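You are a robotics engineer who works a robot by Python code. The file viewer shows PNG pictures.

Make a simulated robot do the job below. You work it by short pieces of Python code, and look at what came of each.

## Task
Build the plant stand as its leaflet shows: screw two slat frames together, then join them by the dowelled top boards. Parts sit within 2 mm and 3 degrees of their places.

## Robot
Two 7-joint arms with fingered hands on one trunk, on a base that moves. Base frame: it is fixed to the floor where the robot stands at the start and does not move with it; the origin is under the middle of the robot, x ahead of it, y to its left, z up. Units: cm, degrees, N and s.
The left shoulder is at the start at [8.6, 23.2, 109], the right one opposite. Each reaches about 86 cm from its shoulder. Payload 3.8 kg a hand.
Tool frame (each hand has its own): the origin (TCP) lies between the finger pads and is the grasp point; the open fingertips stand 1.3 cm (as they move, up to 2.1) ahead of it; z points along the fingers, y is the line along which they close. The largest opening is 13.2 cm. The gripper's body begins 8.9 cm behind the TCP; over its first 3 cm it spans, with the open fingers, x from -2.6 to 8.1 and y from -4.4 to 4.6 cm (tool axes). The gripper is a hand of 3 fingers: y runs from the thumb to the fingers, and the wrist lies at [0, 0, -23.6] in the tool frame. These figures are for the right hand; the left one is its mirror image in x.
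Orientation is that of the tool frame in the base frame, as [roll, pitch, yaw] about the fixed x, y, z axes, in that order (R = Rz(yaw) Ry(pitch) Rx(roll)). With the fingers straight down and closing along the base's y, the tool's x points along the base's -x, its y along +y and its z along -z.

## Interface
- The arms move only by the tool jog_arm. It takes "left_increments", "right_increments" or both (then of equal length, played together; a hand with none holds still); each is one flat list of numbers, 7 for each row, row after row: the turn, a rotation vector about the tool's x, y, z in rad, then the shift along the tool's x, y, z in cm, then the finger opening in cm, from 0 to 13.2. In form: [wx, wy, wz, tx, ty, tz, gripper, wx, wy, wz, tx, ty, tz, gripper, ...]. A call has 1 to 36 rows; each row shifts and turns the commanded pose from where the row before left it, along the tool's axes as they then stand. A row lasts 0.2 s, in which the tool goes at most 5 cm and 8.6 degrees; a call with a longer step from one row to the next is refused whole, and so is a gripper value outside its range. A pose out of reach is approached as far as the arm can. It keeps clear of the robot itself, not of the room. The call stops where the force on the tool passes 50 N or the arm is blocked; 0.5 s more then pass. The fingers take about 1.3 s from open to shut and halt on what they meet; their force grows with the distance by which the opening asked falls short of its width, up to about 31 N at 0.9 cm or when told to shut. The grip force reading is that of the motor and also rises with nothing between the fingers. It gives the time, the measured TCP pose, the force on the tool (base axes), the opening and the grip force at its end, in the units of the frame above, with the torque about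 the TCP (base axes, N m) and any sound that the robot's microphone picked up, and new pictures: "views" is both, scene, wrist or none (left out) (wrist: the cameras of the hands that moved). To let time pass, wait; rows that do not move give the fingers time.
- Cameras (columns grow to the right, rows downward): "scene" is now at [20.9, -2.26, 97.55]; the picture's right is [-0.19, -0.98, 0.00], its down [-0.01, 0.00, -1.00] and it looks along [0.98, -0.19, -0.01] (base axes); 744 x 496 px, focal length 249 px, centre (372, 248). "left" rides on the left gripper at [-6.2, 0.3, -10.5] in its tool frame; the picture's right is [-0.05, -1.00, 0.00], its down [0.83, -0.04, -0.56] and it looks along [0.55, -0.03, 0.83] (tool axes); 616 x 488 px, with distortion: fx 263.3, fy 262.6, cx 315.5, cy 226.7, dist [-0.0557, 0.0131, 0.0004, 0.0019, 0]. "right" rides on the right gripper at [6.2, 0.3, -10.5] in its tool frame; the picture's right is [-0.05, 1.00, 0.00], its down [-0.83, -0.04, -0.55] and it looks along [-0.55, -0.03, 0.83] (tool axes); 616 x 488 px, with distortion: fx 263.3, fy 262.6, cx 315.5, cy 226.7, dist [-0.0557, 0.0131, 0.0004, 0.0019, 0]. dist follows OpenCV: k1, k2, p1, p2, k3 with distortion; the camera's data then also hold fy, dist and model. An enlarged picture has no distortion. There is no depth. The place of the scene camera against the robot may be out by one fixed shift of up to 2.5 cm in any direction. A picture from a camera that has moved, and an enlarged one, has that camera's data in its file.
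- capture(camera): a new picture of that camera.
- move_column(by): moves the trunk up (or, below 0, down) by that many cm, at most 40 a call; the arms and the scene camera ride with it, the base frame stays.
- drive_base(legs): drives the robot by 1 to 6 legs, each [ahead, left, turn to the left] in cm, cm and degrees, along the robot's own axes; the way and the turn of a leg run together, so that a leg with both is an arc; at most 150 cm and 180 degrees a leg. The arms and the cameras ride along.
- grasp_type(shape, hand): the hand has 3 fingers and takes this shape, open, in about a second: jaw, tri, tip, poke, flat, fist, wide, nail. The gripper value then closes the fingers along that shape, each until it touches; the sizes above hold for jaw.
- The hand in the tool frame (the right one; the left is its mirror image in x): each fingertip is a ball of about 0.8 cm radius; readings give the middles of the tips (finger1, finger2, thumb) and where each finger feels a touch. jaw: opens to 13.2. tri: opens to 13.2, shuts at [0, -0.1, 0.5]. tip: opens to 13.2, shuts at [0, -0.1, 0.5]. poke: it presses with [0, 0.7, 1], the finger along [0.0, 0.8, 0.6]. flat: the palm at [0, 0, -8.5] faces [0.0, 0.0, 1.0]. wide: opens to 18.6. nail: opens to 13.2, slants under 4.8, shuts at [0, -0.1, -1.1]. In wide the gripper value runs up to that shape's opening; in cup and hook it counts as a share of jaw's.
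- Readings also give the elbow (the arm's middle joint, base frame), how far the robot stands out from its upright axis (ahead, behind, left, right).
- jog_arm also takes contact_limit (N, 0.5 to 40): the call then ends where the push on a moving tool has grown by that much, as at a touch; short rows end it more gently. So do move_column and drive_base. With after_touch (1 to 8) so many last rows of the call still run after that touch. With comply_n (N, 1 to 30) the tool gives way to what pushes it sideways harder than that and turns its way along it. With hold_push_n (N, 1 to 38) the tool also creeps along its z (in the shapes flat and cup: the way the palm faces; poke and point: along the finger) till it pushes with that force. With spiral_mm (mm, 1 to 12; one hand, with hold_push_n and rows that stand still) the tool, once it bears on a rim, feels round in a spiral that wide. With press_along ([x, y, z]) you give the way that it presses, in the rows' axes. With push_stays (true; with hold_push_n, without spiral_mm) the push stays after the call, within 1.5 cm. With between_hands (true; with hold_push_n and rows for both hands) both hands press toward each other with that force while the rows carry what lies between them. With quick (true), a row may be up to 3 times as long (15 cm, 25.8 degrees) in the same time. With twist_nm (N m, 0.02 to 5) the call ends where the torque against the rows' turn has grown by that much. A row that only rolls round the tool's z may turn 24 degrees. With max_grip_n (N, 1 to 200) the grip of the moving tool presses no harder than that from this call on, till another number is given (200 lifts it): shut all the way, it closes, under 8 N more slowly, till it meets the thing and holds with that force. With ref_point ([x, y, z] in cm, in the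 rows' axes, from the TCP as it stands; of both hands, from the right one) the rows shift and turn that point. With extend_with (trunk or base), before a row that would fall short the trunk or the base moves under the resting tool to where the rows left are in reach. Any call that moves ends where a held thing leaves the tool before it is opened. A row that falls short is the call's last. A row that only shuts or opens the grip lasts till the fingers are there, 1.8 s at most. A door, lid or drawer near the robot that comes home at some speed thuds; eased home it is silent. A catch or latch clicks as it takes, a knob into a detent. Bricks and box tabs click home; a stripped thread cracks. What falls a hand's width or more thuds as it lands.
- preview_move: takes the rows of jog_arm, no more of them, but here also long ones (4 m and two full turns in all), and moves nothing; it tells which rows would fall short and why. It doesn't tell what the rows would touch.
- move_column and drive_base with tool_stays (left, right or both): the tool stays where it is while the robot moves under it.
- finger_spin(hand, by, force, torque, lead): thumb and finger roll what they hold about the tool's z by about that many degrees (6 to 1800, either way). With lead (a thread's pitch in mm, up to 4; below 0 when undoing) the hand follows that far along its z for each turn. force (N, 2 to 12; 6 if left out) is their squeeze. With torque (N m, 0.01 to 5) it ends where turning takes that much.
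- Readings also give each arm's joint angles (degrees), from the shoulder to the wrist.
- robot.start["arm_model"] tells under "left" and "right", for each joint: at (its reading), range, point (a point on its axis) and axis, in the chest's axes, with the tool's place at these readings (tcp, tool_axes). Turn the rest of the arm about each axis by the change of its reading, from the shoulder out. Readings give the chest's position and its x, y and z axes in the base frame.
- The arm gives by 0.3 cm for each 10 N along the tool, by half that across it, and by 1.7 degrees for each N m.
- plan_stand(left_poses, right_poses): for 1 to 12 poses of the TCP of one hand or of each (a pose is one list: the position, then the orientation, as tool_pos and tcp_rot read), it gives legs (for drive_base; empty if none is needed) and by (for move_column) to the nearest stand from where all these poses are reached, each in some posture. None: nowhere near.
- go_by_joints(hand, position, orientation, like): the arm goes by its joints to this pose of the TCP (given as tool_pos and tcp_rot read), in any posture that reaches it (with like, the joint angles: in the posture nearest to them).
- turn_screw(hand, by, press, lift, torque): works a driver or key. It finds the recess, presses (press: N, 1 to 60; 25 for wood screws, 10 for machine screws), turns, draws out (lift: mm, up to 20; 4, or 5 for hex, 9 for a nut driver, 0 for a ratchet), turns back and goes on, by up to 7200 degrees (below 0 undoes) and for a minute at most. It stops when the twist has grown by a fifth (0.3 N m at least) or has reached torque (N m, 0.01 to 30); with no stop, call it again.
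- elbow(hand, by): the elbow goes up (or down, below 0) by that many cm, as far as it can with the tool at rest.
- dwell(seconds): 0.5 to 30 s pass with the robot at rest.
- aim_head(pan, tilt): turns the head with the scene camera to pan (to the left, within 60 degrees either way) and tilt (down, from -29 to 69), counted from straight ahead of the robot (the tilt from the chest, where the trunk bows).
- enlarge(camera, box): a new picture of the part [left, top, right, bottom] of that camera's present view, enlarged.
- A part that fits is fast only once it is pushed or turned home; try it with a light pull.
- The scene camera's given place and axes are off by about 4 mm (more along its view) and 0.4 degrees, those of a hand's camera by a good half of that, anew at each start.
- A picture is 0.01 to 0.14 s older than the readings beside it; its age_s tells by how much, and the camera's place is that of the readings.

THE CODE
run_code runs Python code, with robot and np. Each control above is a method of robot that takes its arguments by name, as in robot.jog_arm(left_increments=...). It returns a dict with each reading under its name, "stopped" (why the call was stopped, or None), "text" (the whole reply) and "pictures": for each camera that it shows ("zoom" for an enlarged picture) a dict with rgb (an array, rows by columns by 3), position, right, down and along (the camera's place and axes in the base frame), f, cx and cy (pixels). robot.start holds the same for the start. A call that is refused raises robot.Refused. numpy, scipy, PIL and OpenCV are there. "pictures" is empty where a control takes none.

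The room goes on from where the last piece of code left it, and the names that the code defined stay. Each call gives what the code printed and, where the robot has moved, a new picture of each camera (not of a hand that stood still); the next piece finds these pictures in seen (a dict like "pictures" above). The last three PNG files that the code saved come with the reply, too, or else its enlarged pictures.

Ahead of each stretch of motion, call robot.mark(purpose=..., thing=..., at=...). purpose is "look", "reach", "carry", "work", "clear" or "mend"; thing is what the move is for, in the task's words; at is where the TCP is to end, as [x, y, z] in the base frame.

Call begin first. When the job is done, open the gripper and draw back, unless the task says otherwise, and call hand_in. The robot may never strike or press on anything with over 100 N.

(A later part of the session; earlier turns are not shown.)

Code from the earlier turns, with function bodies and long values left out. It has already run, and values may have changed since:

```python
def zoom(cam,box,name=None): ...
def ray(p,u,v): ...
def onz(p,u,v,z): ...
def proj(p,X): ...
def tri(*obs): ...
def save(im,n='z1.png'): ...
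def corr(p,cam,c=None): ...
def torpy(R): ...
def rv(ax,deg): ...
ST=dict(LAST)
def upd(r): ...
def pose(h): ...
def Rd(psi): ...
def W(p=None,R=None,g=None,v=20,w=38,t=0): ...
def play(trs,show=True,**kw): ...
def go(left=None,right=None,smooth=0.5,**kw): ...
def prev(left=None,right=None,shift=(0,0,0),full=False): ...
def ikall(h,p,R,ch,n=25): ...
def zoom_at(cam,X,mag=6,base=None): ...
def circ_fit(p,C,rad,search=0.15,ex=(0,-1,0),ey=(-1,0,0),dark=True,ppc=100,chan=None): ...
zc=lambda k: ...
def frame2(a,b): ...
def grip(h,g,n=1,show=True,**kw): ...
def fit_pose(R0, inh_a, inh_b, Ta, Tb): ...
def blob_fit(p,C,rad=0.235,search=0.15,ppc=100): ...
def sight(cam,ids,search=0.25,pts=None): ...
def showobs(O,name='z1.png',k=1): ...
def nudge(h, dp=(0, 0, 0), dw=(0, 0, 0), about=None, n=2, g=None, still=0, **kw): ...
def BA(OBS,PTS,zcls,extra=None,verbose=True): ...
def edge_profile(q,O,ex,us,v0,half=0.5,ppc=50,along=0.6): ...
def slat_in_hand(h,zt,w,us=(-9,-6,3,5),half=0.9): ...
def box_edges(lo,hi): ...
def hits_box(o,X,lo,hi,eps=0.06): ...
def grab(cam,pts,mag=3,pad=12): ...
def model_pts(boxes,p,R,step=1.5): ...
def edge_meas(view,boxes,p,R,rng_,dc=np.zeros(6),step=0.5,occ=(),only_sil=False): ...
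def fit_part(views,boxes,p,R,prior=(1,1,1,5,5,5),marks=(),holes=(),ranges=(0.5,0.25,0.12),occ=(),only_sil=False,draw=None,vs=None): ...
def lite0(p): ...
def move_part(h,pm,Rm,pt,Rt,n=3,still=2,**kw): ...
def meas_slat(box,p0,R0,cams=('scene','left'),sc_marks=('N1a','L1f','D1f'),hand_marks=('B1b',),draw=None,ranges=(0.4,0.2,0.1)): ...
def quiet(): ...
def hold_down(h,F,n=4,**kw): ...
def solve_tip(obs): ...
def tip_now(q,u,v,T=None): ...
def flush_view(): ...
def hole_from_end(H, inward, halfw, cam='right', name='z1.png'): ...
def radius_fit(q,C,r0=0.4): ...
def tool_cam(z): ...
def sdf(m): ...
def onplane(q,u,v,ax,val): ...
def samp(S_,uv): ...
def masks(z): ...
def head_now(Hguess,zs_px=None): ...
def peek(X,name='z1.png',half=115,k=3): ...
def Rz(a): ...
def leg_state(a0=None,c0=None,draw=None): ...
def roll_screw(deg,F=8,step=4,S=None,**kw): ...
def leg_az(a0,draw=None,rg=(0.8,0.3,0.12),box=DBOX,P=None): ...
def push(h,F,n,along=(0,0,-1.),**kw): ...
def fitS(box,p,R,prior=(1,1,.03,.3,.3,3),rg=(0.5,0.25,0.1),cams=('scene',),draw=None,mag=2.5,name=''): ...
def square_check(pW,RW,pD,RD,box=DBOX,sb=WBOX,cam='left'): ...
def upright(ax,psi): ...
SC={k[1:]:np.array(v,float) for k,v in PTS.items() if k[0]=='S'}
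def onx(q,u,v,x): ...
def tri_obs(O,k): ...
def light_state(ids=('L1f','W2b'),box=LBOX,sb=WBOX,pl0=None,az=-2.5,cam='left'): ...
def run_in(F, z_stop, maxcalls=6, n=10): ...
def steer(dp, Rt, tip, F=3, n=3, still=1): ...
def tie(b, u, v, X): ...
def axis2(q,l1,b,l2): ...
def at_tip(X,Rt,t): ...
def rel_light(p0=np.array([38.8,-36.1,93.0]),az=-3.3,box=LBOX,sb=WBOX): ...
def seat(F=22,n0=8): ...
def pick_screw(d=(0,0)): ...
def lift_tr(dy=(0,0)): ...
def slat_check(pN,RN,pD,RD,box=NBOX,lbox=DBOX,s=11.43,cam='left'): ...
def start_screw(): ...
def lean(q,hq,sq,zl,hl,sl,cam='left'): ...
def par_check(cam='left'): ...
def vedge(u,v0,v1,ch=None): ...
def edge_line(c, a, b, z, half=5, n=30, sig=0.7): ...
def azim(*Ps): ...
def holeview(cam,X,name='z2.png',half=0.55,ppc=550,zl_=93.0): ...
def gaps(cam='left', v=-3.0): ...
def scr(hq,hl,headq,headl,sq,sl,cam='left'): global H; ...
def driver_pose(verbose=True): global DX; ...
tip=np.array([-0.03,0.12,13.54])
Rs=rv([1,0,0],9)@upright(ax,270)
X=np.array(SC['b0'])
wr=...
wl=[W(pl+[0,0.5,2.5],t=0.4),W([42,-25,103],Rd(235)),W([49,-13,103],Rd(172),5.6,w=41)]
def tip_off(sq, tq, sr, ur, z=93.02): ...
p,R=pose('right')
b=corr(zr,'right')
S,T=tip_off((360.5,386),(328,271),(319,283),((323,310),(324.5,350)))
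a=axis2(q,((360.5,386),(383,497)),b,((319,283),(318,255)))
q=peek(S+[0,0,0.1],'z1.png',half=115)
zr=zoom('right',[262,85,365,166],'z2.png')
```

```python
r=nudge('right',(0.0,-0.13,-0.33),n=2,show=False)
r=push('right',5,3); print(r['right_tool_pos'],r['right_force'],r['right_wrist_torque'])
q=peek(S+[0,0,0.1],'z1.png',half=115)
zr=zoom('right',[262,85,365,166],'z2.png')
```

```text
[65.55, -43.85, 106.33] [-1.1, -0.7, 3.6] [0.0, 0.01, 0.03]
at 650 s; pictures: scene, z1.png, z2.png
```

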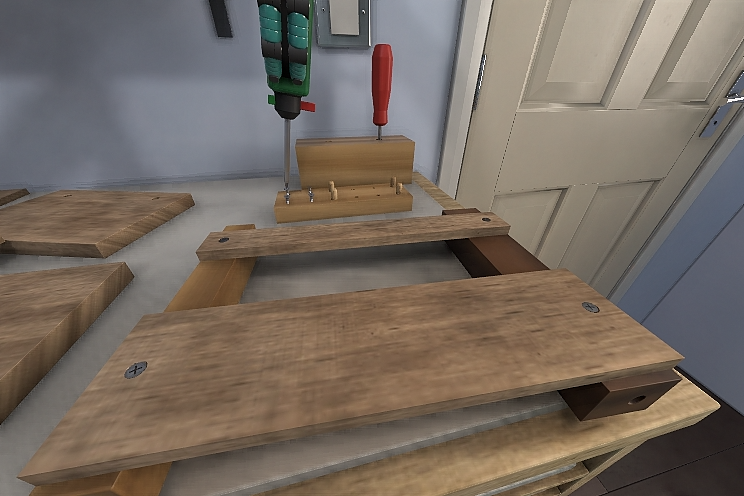

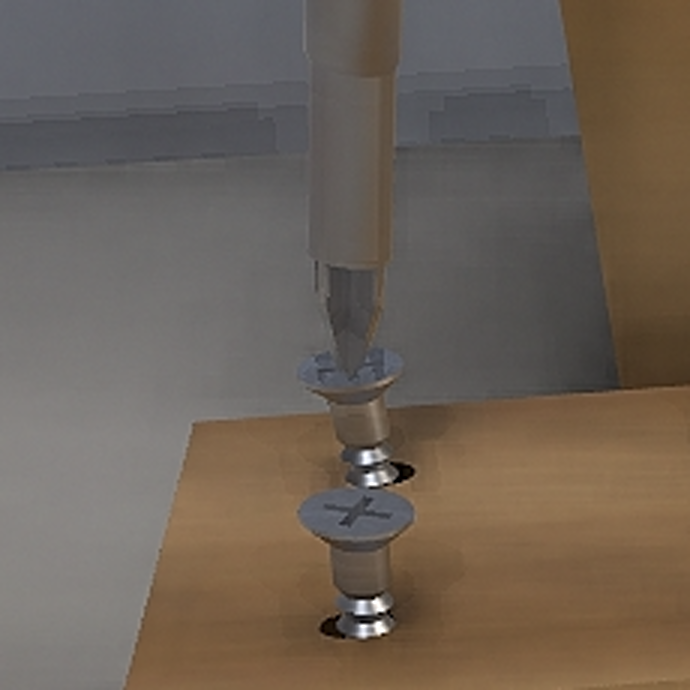

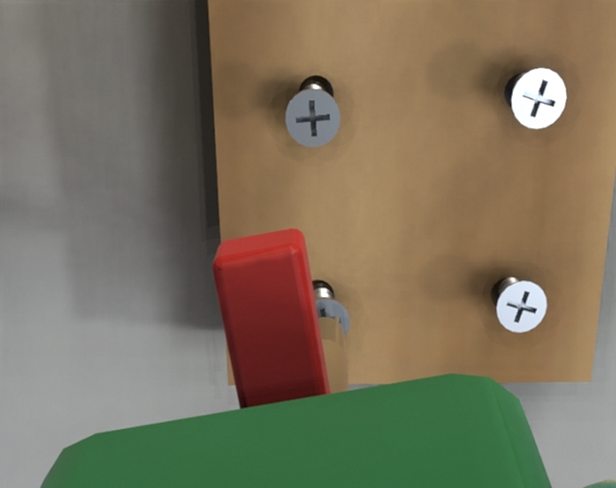

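```python
p,R=pose('right'); t=R.T@np.array([0,-0.05,0])
r=upd(robot.jog_arm(right_increments=[0,0,0,*t,0]*3+[0]*7,hold_push_n=7,press_along=(R.T@[0,0,-1.]).round(4).tolist())); print(r['right_tool_pos'],r['right_force'],r['right_wrist_torque'])
q=peek(S+[0,0,0.1],'z1.png',half=115)
zr=zoom('right',[262,85,365,166],'z2.png')
```

```text
[65.4, -44.1, 106.31] [0.4, -0.5, 2.0] [0.04, 0.07, 0.02]
at 652 s; pictures: scene, z1.png, z2.png
```

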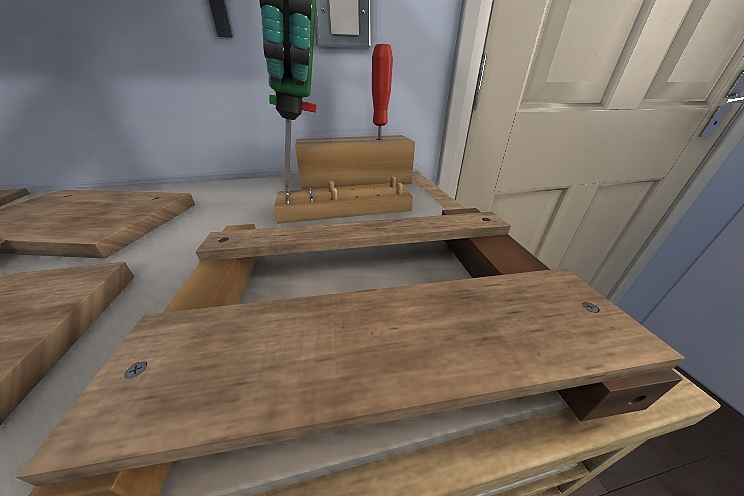

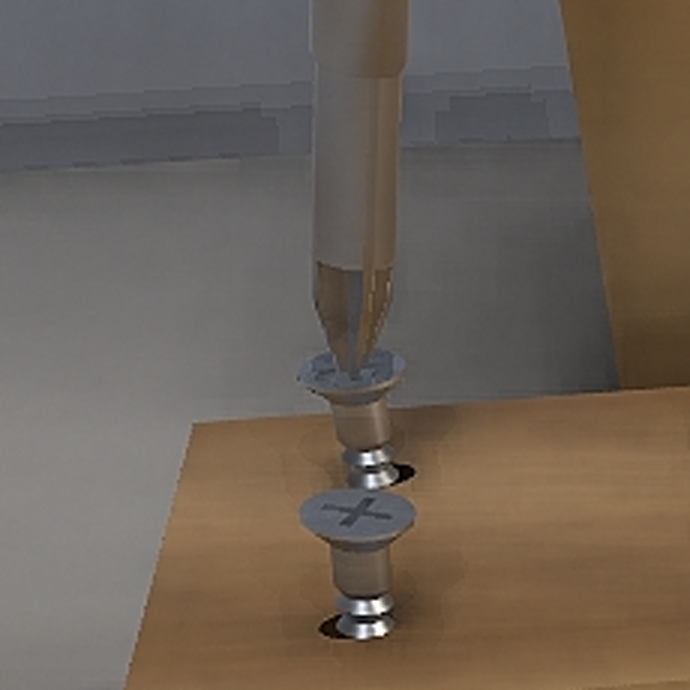

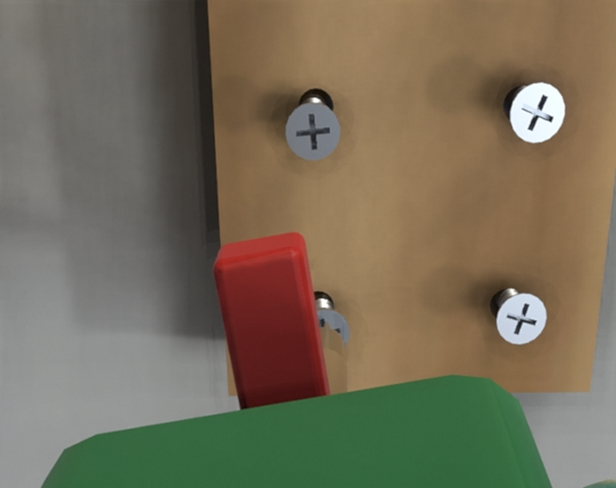

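```python
robot.mark(purpose='look',thing='screw',at=pose('right')[0].round(1).tolist())
r=nudge('right',(0,0,0.2),n=1,show=False)
r=upd(robot.aim_head(pan=0,tilt=10))
z=zoom_at('scene',[63,-42,120],mag=3.2); save(z['rgb'],'z1.png'); cz=corr(z,'scene')
q=peek(S+[0,0,0.1],'z2.png',half=115); tip,ax=driver_pose(); print(pose('right')[0])
```

```text
driver shift [ 0.37   0.123 -2.099 -0.757 -2.257 -6.175] tip [-0.439  0.047 13.534] axis deg [-2.062  0.033] rms 0.82
[ 65.39 -44.12 106.33]
at 654 s; pictures: scene, z1.png, z2.png
```

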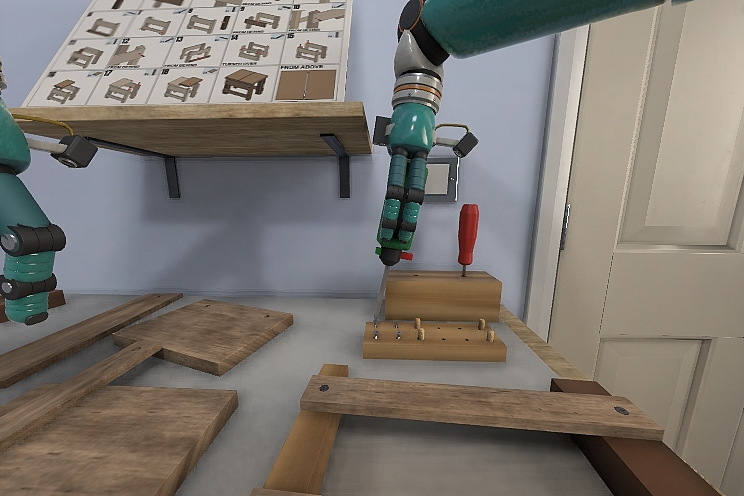

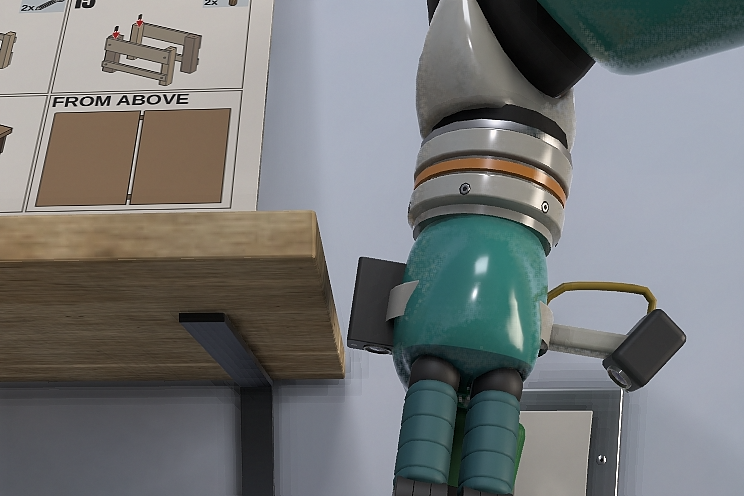

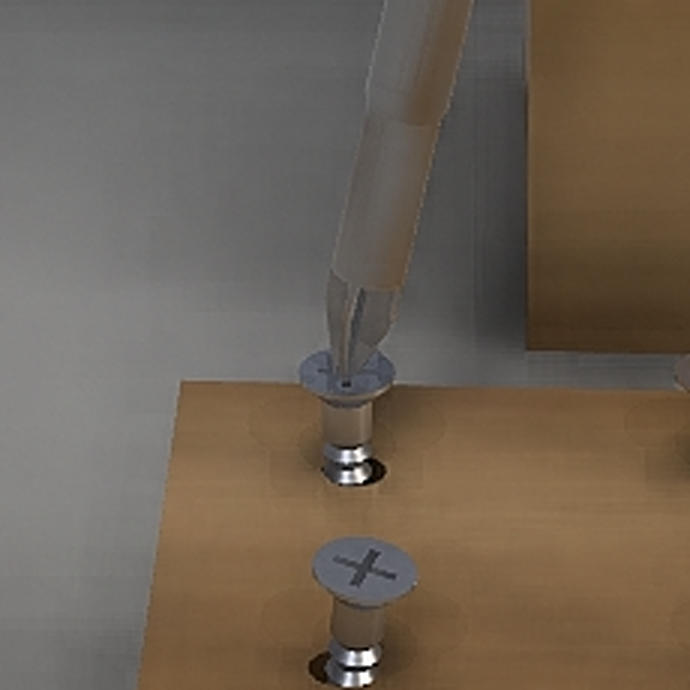

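```python
robot.mark(purpose='reach',thing='screw',at=[65.4,-44.2,106.0])
print(ST['right_force'])
q=peek(S+[0,0,0.0],'z1.png',half=60,k=6)
r=nudge('right',(0,-0.15,0.1),n=1,still=1,show=False); print(r['right_tool_pos'],r['right_force'])
q=peek(S+[0,0,0.0],'z2.png',half=60,k=6)
r=push('right',3,3); print(r['right_tool_pos'],r['right_force'],r['right_wrist_torque'])
q=peek(S+[0,0,0.0],'z3.png',half=60,k=6)
```

```text
[-1.0, 0.8, 0.4]
[65.46, -44.2, 106.35] [0.5, 0.5, -3.5]
[65.37, -44.19, 106.25] [-0.8, -0.7, 0.4] [0.07, 0.03, -0.02]
at 655 s; pictures: scene, z1.png, z2.png, z3.png
```

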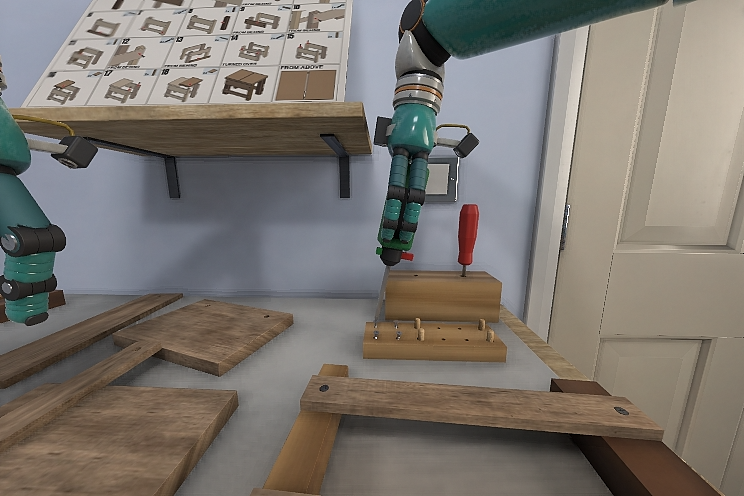

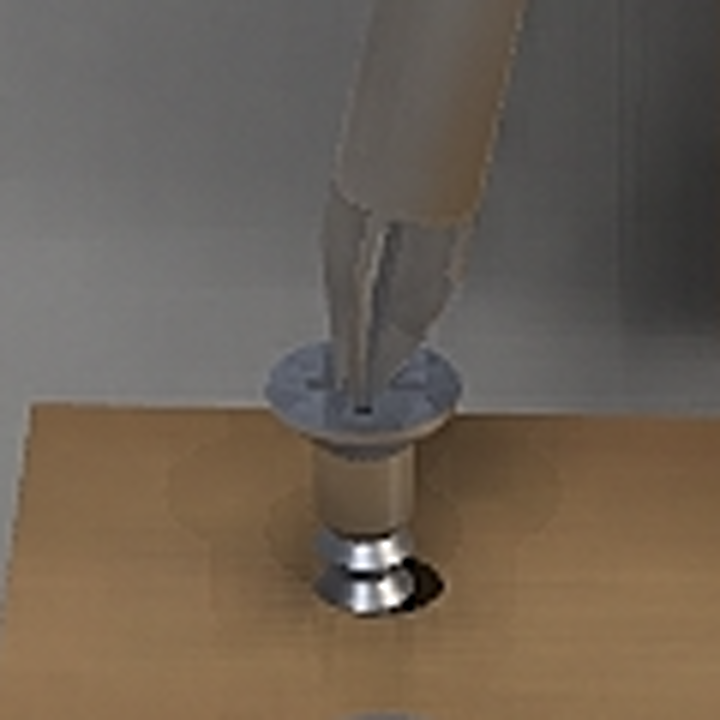

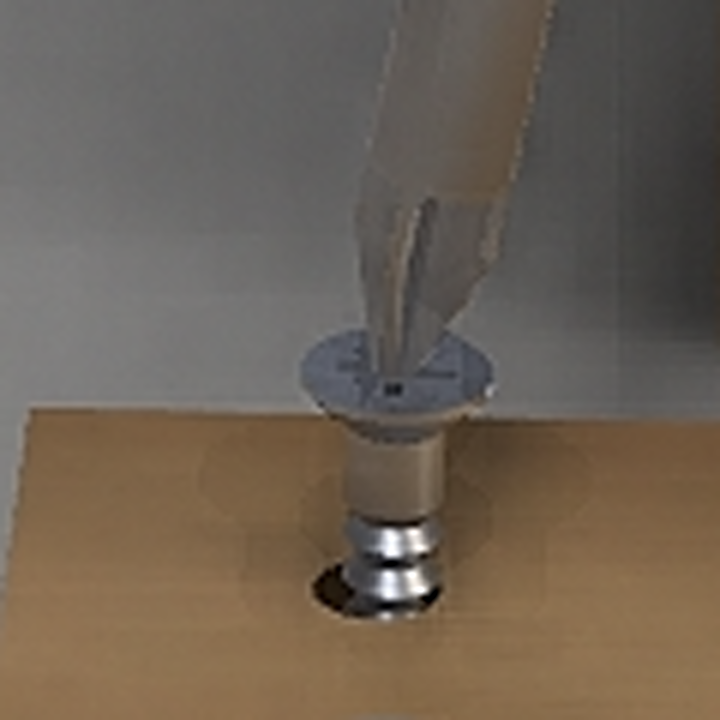

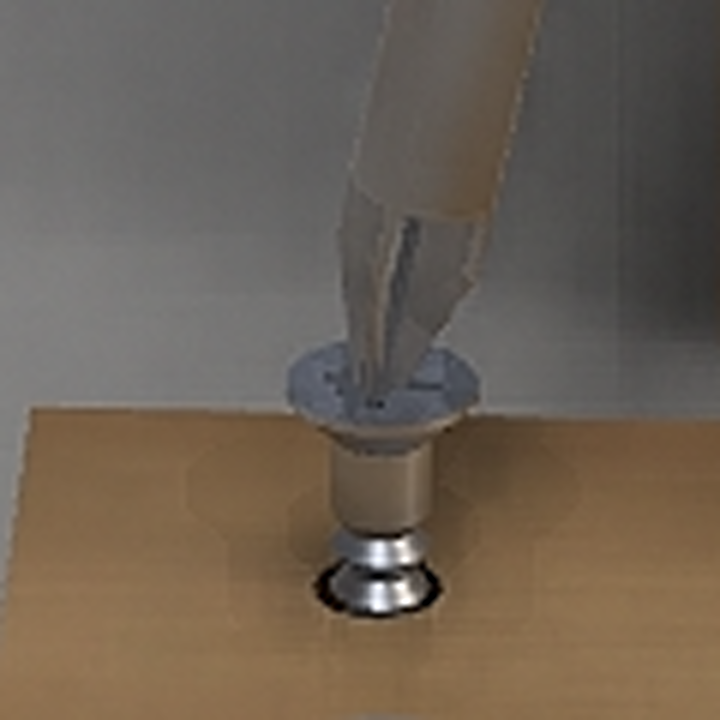

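```python
robot.mark(purpose='carry',thing='screw',at=[65.4,-44.3,107.4])
p,R=pose('right')
r=play({'right':[(p+np.array(d),R,0) for d in((0,0,0),(0,-0.03,0.3),(0,-0.08,0.7),(0,-0.12,1.15))]})
q=peek(S+[0,0,0.6],'z1.png',half=80,k=4)
zr=zoom('right',[262,85,365,166],'z2.png')
```

```text
t=656.4 stopped=None
 right pos [65.49, -44.26, 107.21] rot [-180.0, 8.8, -89.9] F [-0.7, -0.6, -2.8] T [0.05, 0.03, -0.03] w 3.74 gf 31.0 q [103.3, 27.5, -69.4, 46.3, -80.2, 93.8, 41.7] elb [41.47, -64.78, 125.58]
  right joints allow a turn about the tool's z of: [130.0, -210.0]
  right_touch: [[1.14, 2.13, 0.45], [-1.18, 2.31, 0.56], [-0.02, -1.99, 0.34]]
  right err [ 0.12  0.05 -0.19] 0.10 deg
at 656 s; pictures: scene, right, z1.png, z2.png
```

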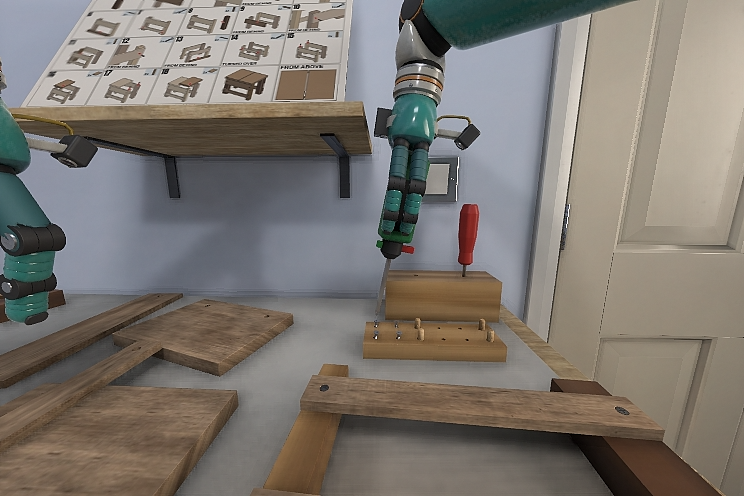

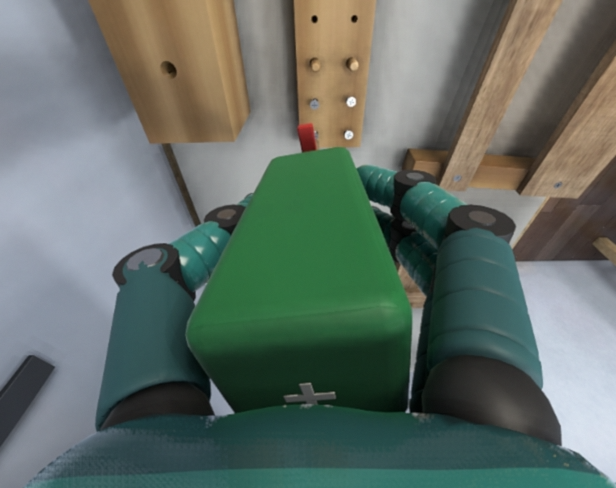

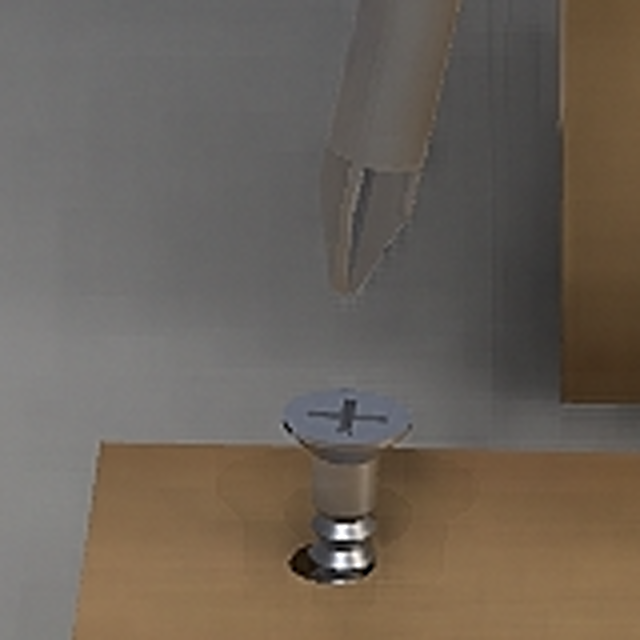

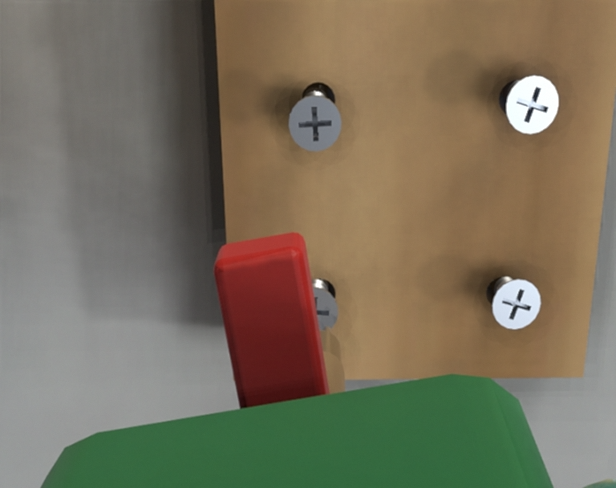

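```python
def onx_(c,u,v,x): o,d=ray(c,u,v); return o+d*(x-o[0])/d[0]
print('shelf end',onz(cz,315,211,120.7),onz(cz,317,257,119.2),onz(cz,345,378,119.2))
for uv in((358,257),(346,347)): print('box',onx_(cz,*uv,63.8),onx_(cz,*uv,65.4))
z=zoom_at('scene',[63,-50,91],mag=4); c=corr(z,'scene'); save(z['rgb'],'z1.png'); cb=c
b=corr(zr,'right'); print('block end',onz(b,226,379,92.1),onz(b,582,377,92.1))
```

```text
shelf end [ 61.546 -39.996 120.7  ] [ 61.441 -40.061 119.2  ] [ 82.71  -40.987 119.2  ]
box [ 63.8   -41.507 119.958] [ 65.4   -41.528 120.471]
box [ 63.8   -41.063 116.785] [ 65.4   -41.062 117.14 ]
block end [ 67.065 -40.214  92.1  ] [ 60.976 -39.928  92.1  ]
at 656 s; pictures: z1.png
```

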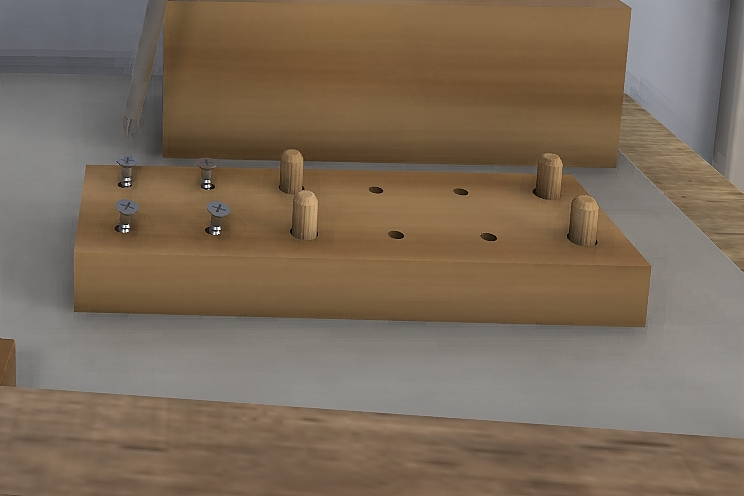

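```python
A=onz(cb,74,311,90);B=onz(cb,646,326,90); zt_=onx_(cb,74,250,A[0])[2]; print(A,B,zt_,onz(cb,86,165,zt_),'mat edge',onz(cb,744,270,90),onz(cb,650,180,90))
RB=rv([0,1,0],-13)@rv([1,0,0],-14)@Rd(267)
tips=np.array([[-1.22,0.37,0.45],[1.2,0.35,0.47],[0,-0.48,0.35]])
ball=np.array([63.9,-40.05+0.8+0.7,91.55]); pb=ball-RB@tips[1]; print(pb,[(pb+RB@t).round(2) for t in tips],'wrist',pb+RB@[0,0,-23.6],'box',pb+RB@[4.6,0,-13.7],'cam',pb+RB@[-8.1,0,-10.5])
pl,Rl=pose('left'); pr,Rr=pose('right')
wl=[W([54,-27,99],rv([0,1,0],-13)@rv([1,0,0],-10)@Rd(235),0,w=41),W(pb+[-1.5,2.5,4],RB,w=41),W(pb+[0,0,0],RB,v=8)]
Ru=upright(ax,270); pw=at_tip([62.5,-55,97.0],Ru,tip)
wr=[W(pr+[0,-1.5,1.5],t=0.3),W(pw,Ru)]
r_=prev(left=wl+[W(pb+[-0.15,-4.5,0])],right=wr)
```

```text
[ 60.938 -39.908  90.   ] [ 60.221 -57.965  90.   ] 92.14425962867257 [ 66.738 -40.158  92.144] mat edge [ 63.33  -62.991  90.   ] [ 69.788 -63.175  90.   ]
[ 64.263 -37.291  91.809] [array([ 64.13, -36.2 ,  91.02]), array([ 63.9 , -38.55,  91.55]), array([ 64.81, -37.4 ,  91.59])] wrist [ 59.112 -31.582 114.121] box [ 60.789 -38.434 105.79 ] cam [ 62.825 -26.903  99.925]
every row is in reach
left fingertips at the last pose, as now bent (base frame): [[60.8, -40.6, 90.4], [60.5, -42.9, 90.9], [67.7, -42.1, 92.4]]
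right fingertips at the last pose, as now bent (base frame): [[60.0, -56.3, 110.1], [59.8, -53.9, 109.9], [65.2, -55.1, 110.2]]
at 656 s; pictures: scene
```

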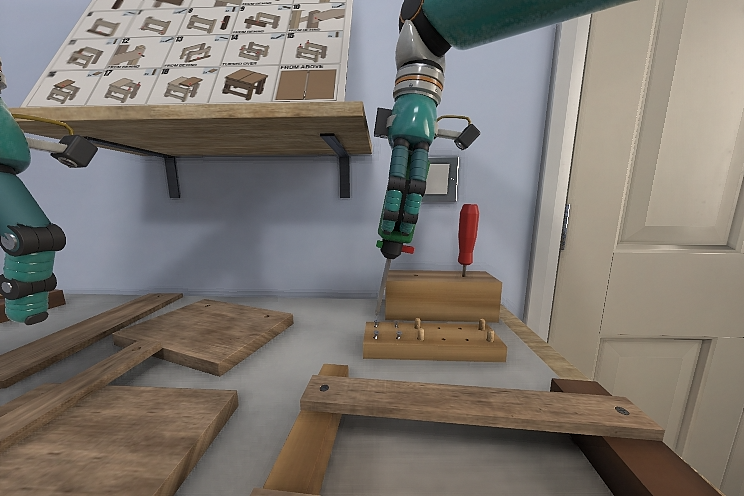

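```python
robot.mark(purpose='mend',thing='screw block',at=(pb+[-0.18,-4.5,0]).round(1).tolist())
wl=[W([53.5,-27,99],rv([0,1,0],-13)@rv([1,0,0],-10)@Rd(235),0,w=41),W(pb+[-3,2.5,3.2],RB,w=41),W(pb,RB,v=8)]
r=go(left=wl,right=wr); print(r['left_fingertips'])
q=peek([63.9,-39.5,91.5],'z1.png',half=240,k=1)
```

```text
t=660.5 stopped=None
 left pos [64.2, -37.38, 91.92] rot [-165.8, -12.6, -96.5] F [0.4, 0.0, 0.5] T [-0.03, -0.02, 0.0] w 0.03 gf 30.9 q [75.0, 32.4, -55.0, 77.0, -110.4, 78.9, 49.4] elb [39.32, -9.27, 111.35]
 right pos [62.56, -55.0, 110.35] rot [-179.9, -2.1, -89.8] F [0.0, 0.3, -3.9] T [0.05, -0.01, 0.0] w 3.76 gf 30.8 q [104.1, 42.5, -71.9, 64.1, -81.7, 101.9, 44.7] elb [39.85, -72.7, 128.18]
  left joints allow a turn about the tool's z of: [220.0, -150.0]
  right joints allow a turn about the tool's z of: [130.0, -210.0]
  right_touch: [[1.05, 2.04, 0.48], [-1.19, 2.31, 0.65], [0.08, -2.0, 0.28]]
  left err [-0.063 -0.089  0.111] 0.44 deg
  right err [ 0.021 -0.049 -0.191] 0.22 deg
[[-1.18, 0.23, 0.28], [1.2, 0.18, 0.28], [0.05, 0.35, -0.04]]
at 660 s; pictures: scene, right, left, z1.png
```

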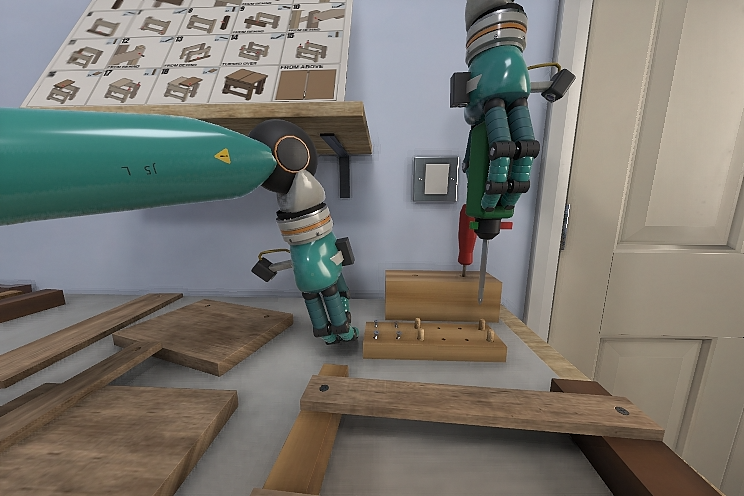

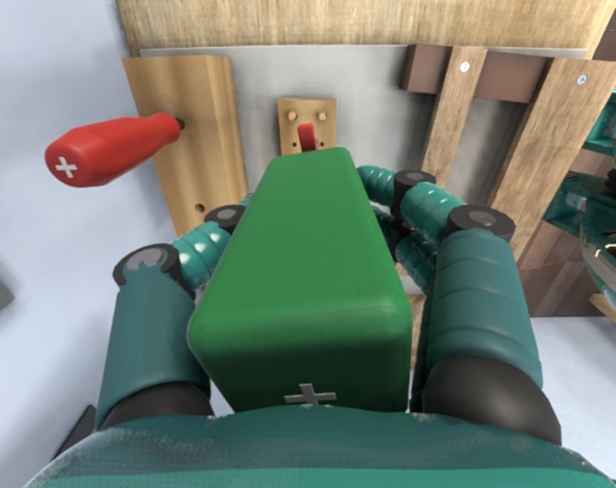

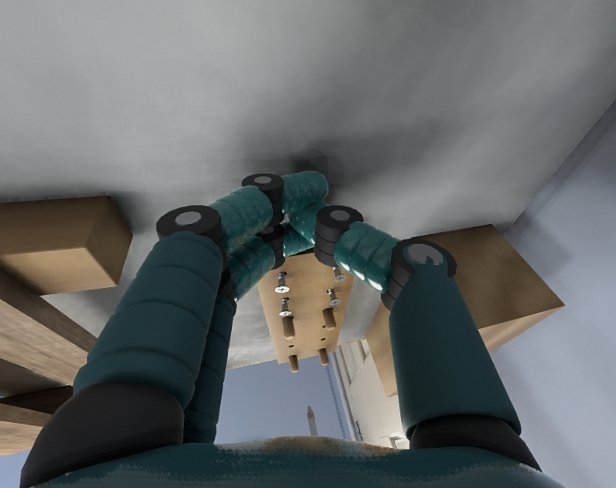

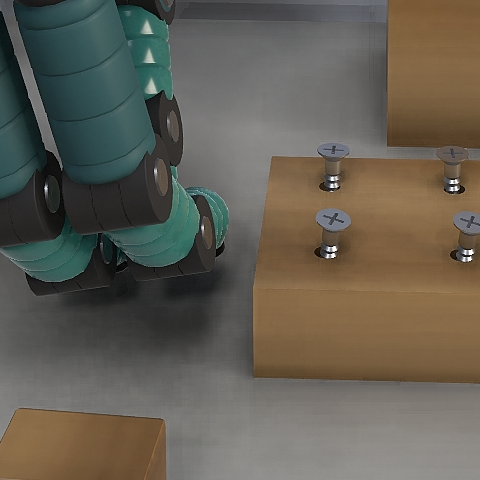

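```python
p,R=pose('left')
r=go(left=[W(p+[-0.02,-0.5,-0.2],t=0.2),W(p+[-0.18,-4.45,-0.2],v=4)],smooth=0.3)
z=zoom_at('scene',[63,-52,91],mag=4); c=corr(z,'scene'); save(z['rgb'],'z1.png'); cb=c
```

```text
t=662.6 stopped=None
 left pos [64.19, -41.75, 91.78] rot [-165.8, -12.8, -96.2] F [0.2, 0.2, 0.0] T [0.01, -0.01, -0.02] w 0.03 gf 30.6 q [77.4, 26.4, -56.4, 72.8, -111.9, 78.3, 52.1] elb [40.22, -12.96, 111.48]
  left joints allow a turn about the tool's z of: [220.0, -140.0]
  right_touch: [[1.13, 2.02, 0.44], [-1.21, 2.27, 0.62], [0.12, -2.01, 0.29]]
  left err [0.17 0.08 0.06] 0.36 deg
at 663 s; pictures: scene, left, z1.png
```

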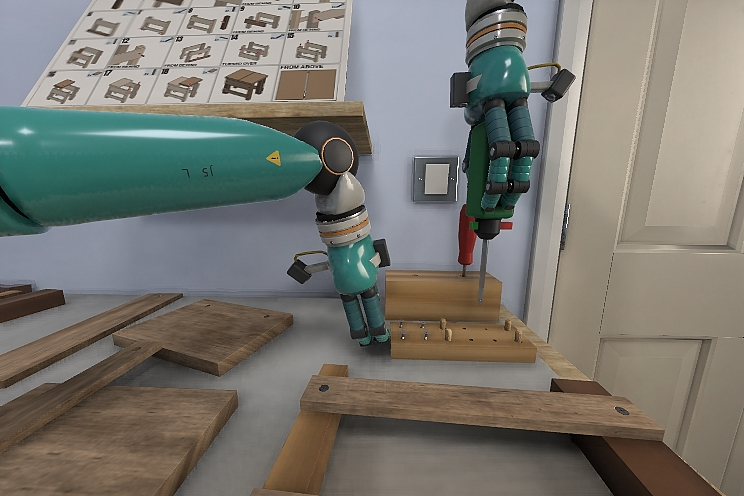

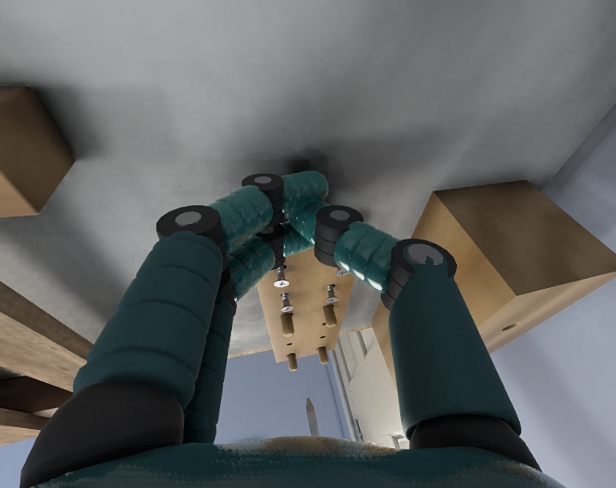

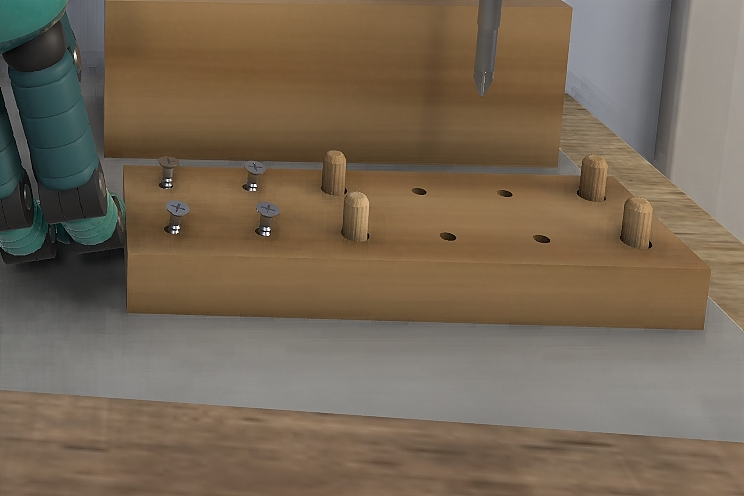

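```python
A2=onz(cb,128,312,90);B2=onz(cb,704,328,90); print('block moved',A2-A,B2-B)
d0=A2-A
SC2={k:onz(cb,*uv,93.0) for k,uv in dict(f0=(178,208),f1=(267,208),b0=(168,161.5),b1=(254,166)).items()}; print({k:v.round(2) for k,v in SC2.items()},{k:(SC[k]+d0).round(2) for k in SC2})
DOW=[onz(cb,*uv,93.55) for uv in((356,196),(334,153),(638,201),(594,158))]; print(DOW)
tip,ax=driver_pose()
Rs=rv([1,0,0],2)@upright(ax,270); X=(SC2['b0']+SC['b0']+d0)/2; print(X,torpy(Rs))
pt=at_tip([X[0],X[1],93.8],Rs,tip); print('box y',(pt+Rs@[-4.6,0,-12.5]))
robot.mark(purpose='reach',thing='screw',at=pt.round(1).tolist())
pl,Rl=pose('left'); pr,Rr=pose('right')
wl=[W(pl+[-0.3,2,0.8],t=0.3),W(pl+[-4,6,4]),W([53,-26,99.5],rv([0,1,0],-10)@rv([1,0,0],-8)@Rd(235),5.6,w=41),W([49,-13,103],Rd(172),w=41)]
wr=[W(pr,t=1.0),W(pt+[0,-0.8,1.6],Rs),W(pt,v=5)]
r=go(left=wl,right=wr)
q=peek(X+[0,0,0.3],'z1.png',half=115)
zr=zoom('right',[262,85,365,166],'z2.png')
```

```text
block moved [-0.054 -3.632  0.   ] [-0.106 -3.612  0.   ]
{'f0': array([ 62.01, -45.22,  93.  ]), 'f1': array([ 62.02, -48.14,  93.  ]), 'b0': array([ 65.3 , -45.27,  93.  ]), 'b1': array([ 64.96, -48.3 ,  93.  ])} {'f0': array([ 62.27, -45.01,  93.03]), 'f1': array([ 62.1 , -47.96,  92.94]), 'b0': array([ 65.28, -45.15,  93.02]), 'b1': array([ 65.13, -48.15,  93.03])}
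[array([ 61.799, -50.959,  93.55 ]), array([ 64.863, -51.096,  93.55 ]), array([ 61.506, -59.938,  93.55 ]), array([ 64.508, -60.128,  93.55 ])]
driver shift [ 0.372  0.145 -2.082 -0.609 -2.302 -6.284] tip [-0.451  0.032 13.55 ] axis deg [-2.116 -0.11 ] rms 0.83
[ 65.287 -45.21   93.009] [179.89   -0.117 -89.998]
box y [ 65.369 -41.007 119.841]
t=667.8 stopped=None
 left pos [49.01, -12.97, 103.01] rot [-179.6, -0.1, 171.9] F [0.0, -0.7, -0.1] T [-0.05, 0.02, 0.0] w 5.57 gf 0.1 q [71.5, 72.5, -46.6, 109.1, -85.0, 102.0, -45.5] elb [29.11, 8.46, 120.22]
 right pos [65.46, -45.57, 107.49] rot [179.5, 0.1, -90.3] F [0.1, -0.1, -3.0] T [-0.03, -0.06, -0.02] w 3.76 gf 30.5 q [106.4, 23.6, -73.2, 40.7, -83.1, 98.8, 40.4] elb [41.23, -62.24, 126.65]
  left joints allow a turn about the tool's z of: [120.0, -210.0]
  right joints allow a turn about the tool's z of: [130.0, -210.0]
  right_touch: [[1.05, 2.05, 0.49], [-1.21, 2.32, 0.62], [0.12, -1.99, 0.33]]
  left err [0.01 0.03 0.01] 0.42 deg
  right err [0.115 0.063 0.139] 0.54 deg
at 668 s; pictures: scene, right, left, z1.png, z2.png
```

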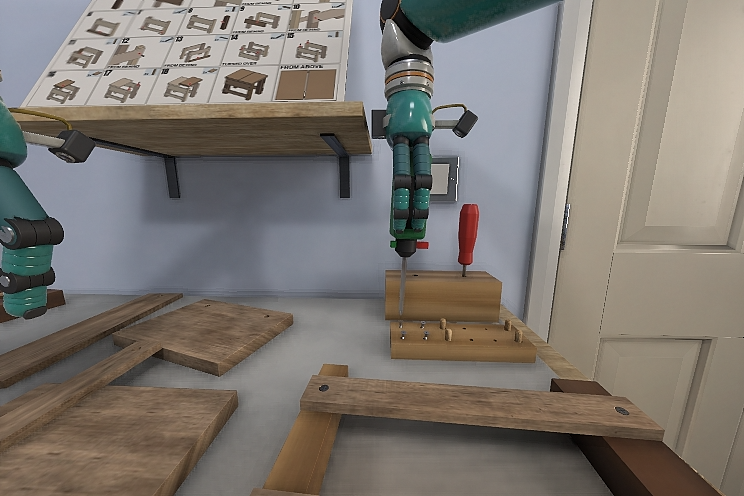

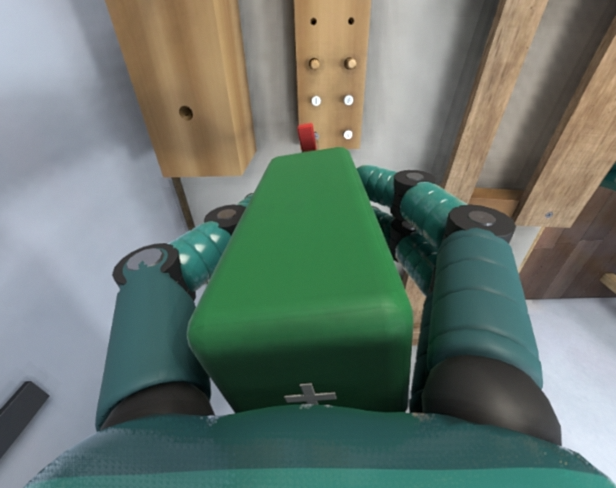

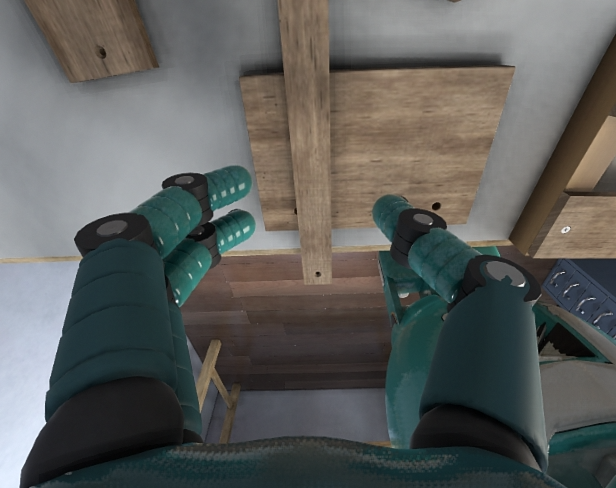

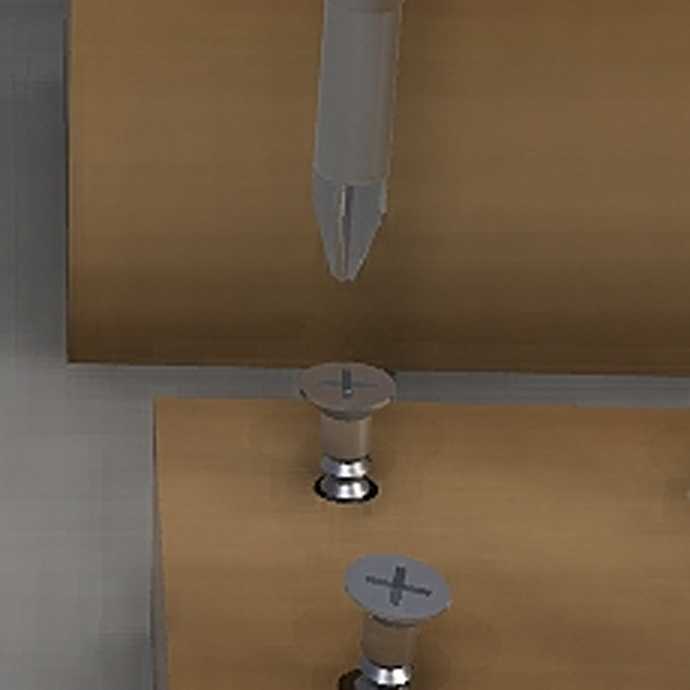

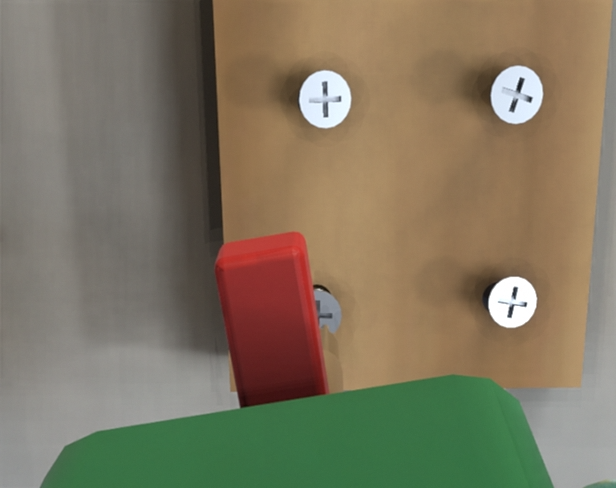

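```python
p,R=pose('right'); b=corr(zr,'right'); uv=proj(b,np.array([p+R@tip,p+R@(tip-2*ax)])); print(uv)
S,T=tip_off((348,384),(344,280),(317,314),(tuple(uv[0]),tuple(uv[1])))
d=(S-T)[:2]; print(d)
r=nudge('right',(d[0],d[1],-(T-S)[2]-0.2),n=4,show=False); print(r['right_tool_pos'],r['right_force'])
r=push('right',5,3); print(r['right_tool_pos'],r['right_force'],r['right_wrist_torque'])
q=peek(S+[0,0,0.0],'z1.png',half=60,k=6)
```

```text
[[320.779 342.87 ]
 [319.939 376.294]]
head [ 65.366 -45.249  92.935] [0.029, 0.029] tip-head [-0.059  0.058  0.918]
[ 0.059 -0.058]
[65.53, -45.75, 106.62] [-0.3, 0.6, -2.1]
[65.54, -45.7, 106.57] [1.0, 0.1, 3.4] [0.04, -0.03, 0.0]
at 670 s; pictures: scene, right, z1.png
```

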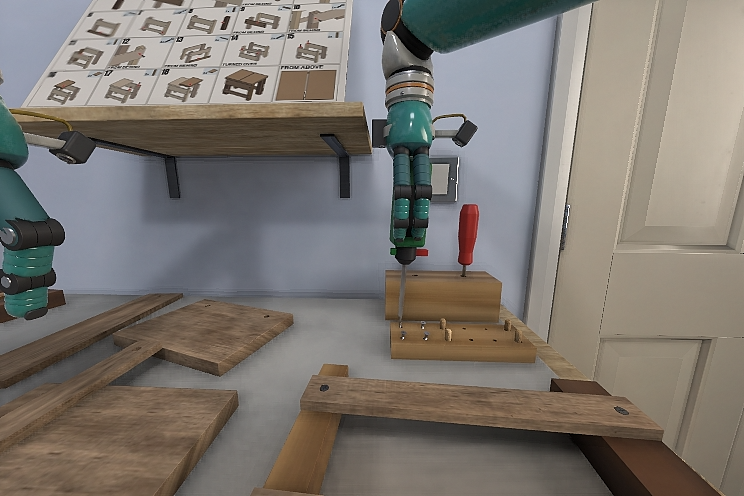

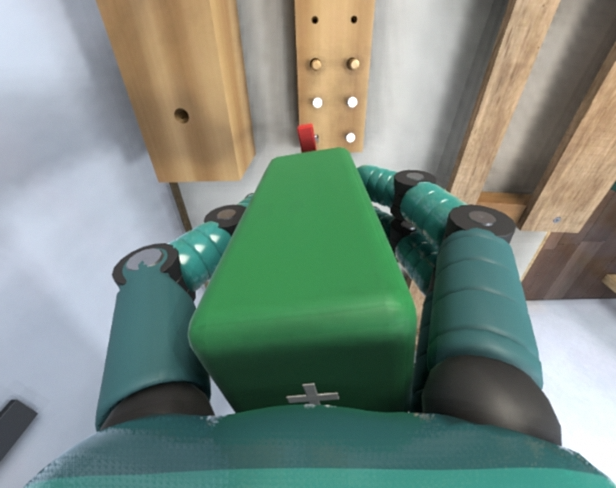

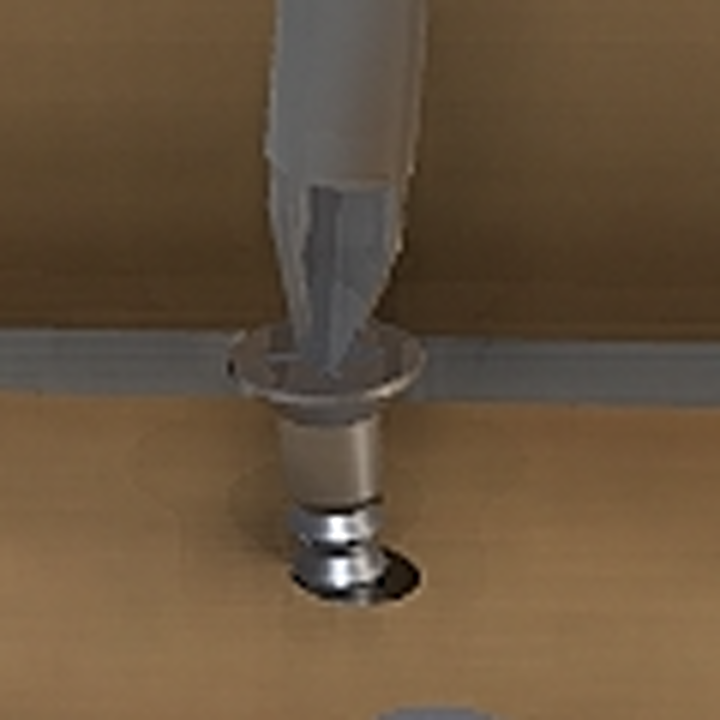

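```python
zr=zoom('right',[262,85,365,166],'z2.png')
r=push('right',7.5,4); print(r['right_tool_pos'],r['right_force'],r['right_wrist_torque'])
q=peek(S+[0,0,0.0],'z1.png',half=60,k=6); zr=zoom('right',[262,85,365,166],'z3.png')
```

```text
[65.52, -45.59, 106.33] [0.4, -0.5, 6.0] [0.03, -0.01, -0.01]
at 673 s; pictures: scene, z2.png, z1.png, z3.png
```

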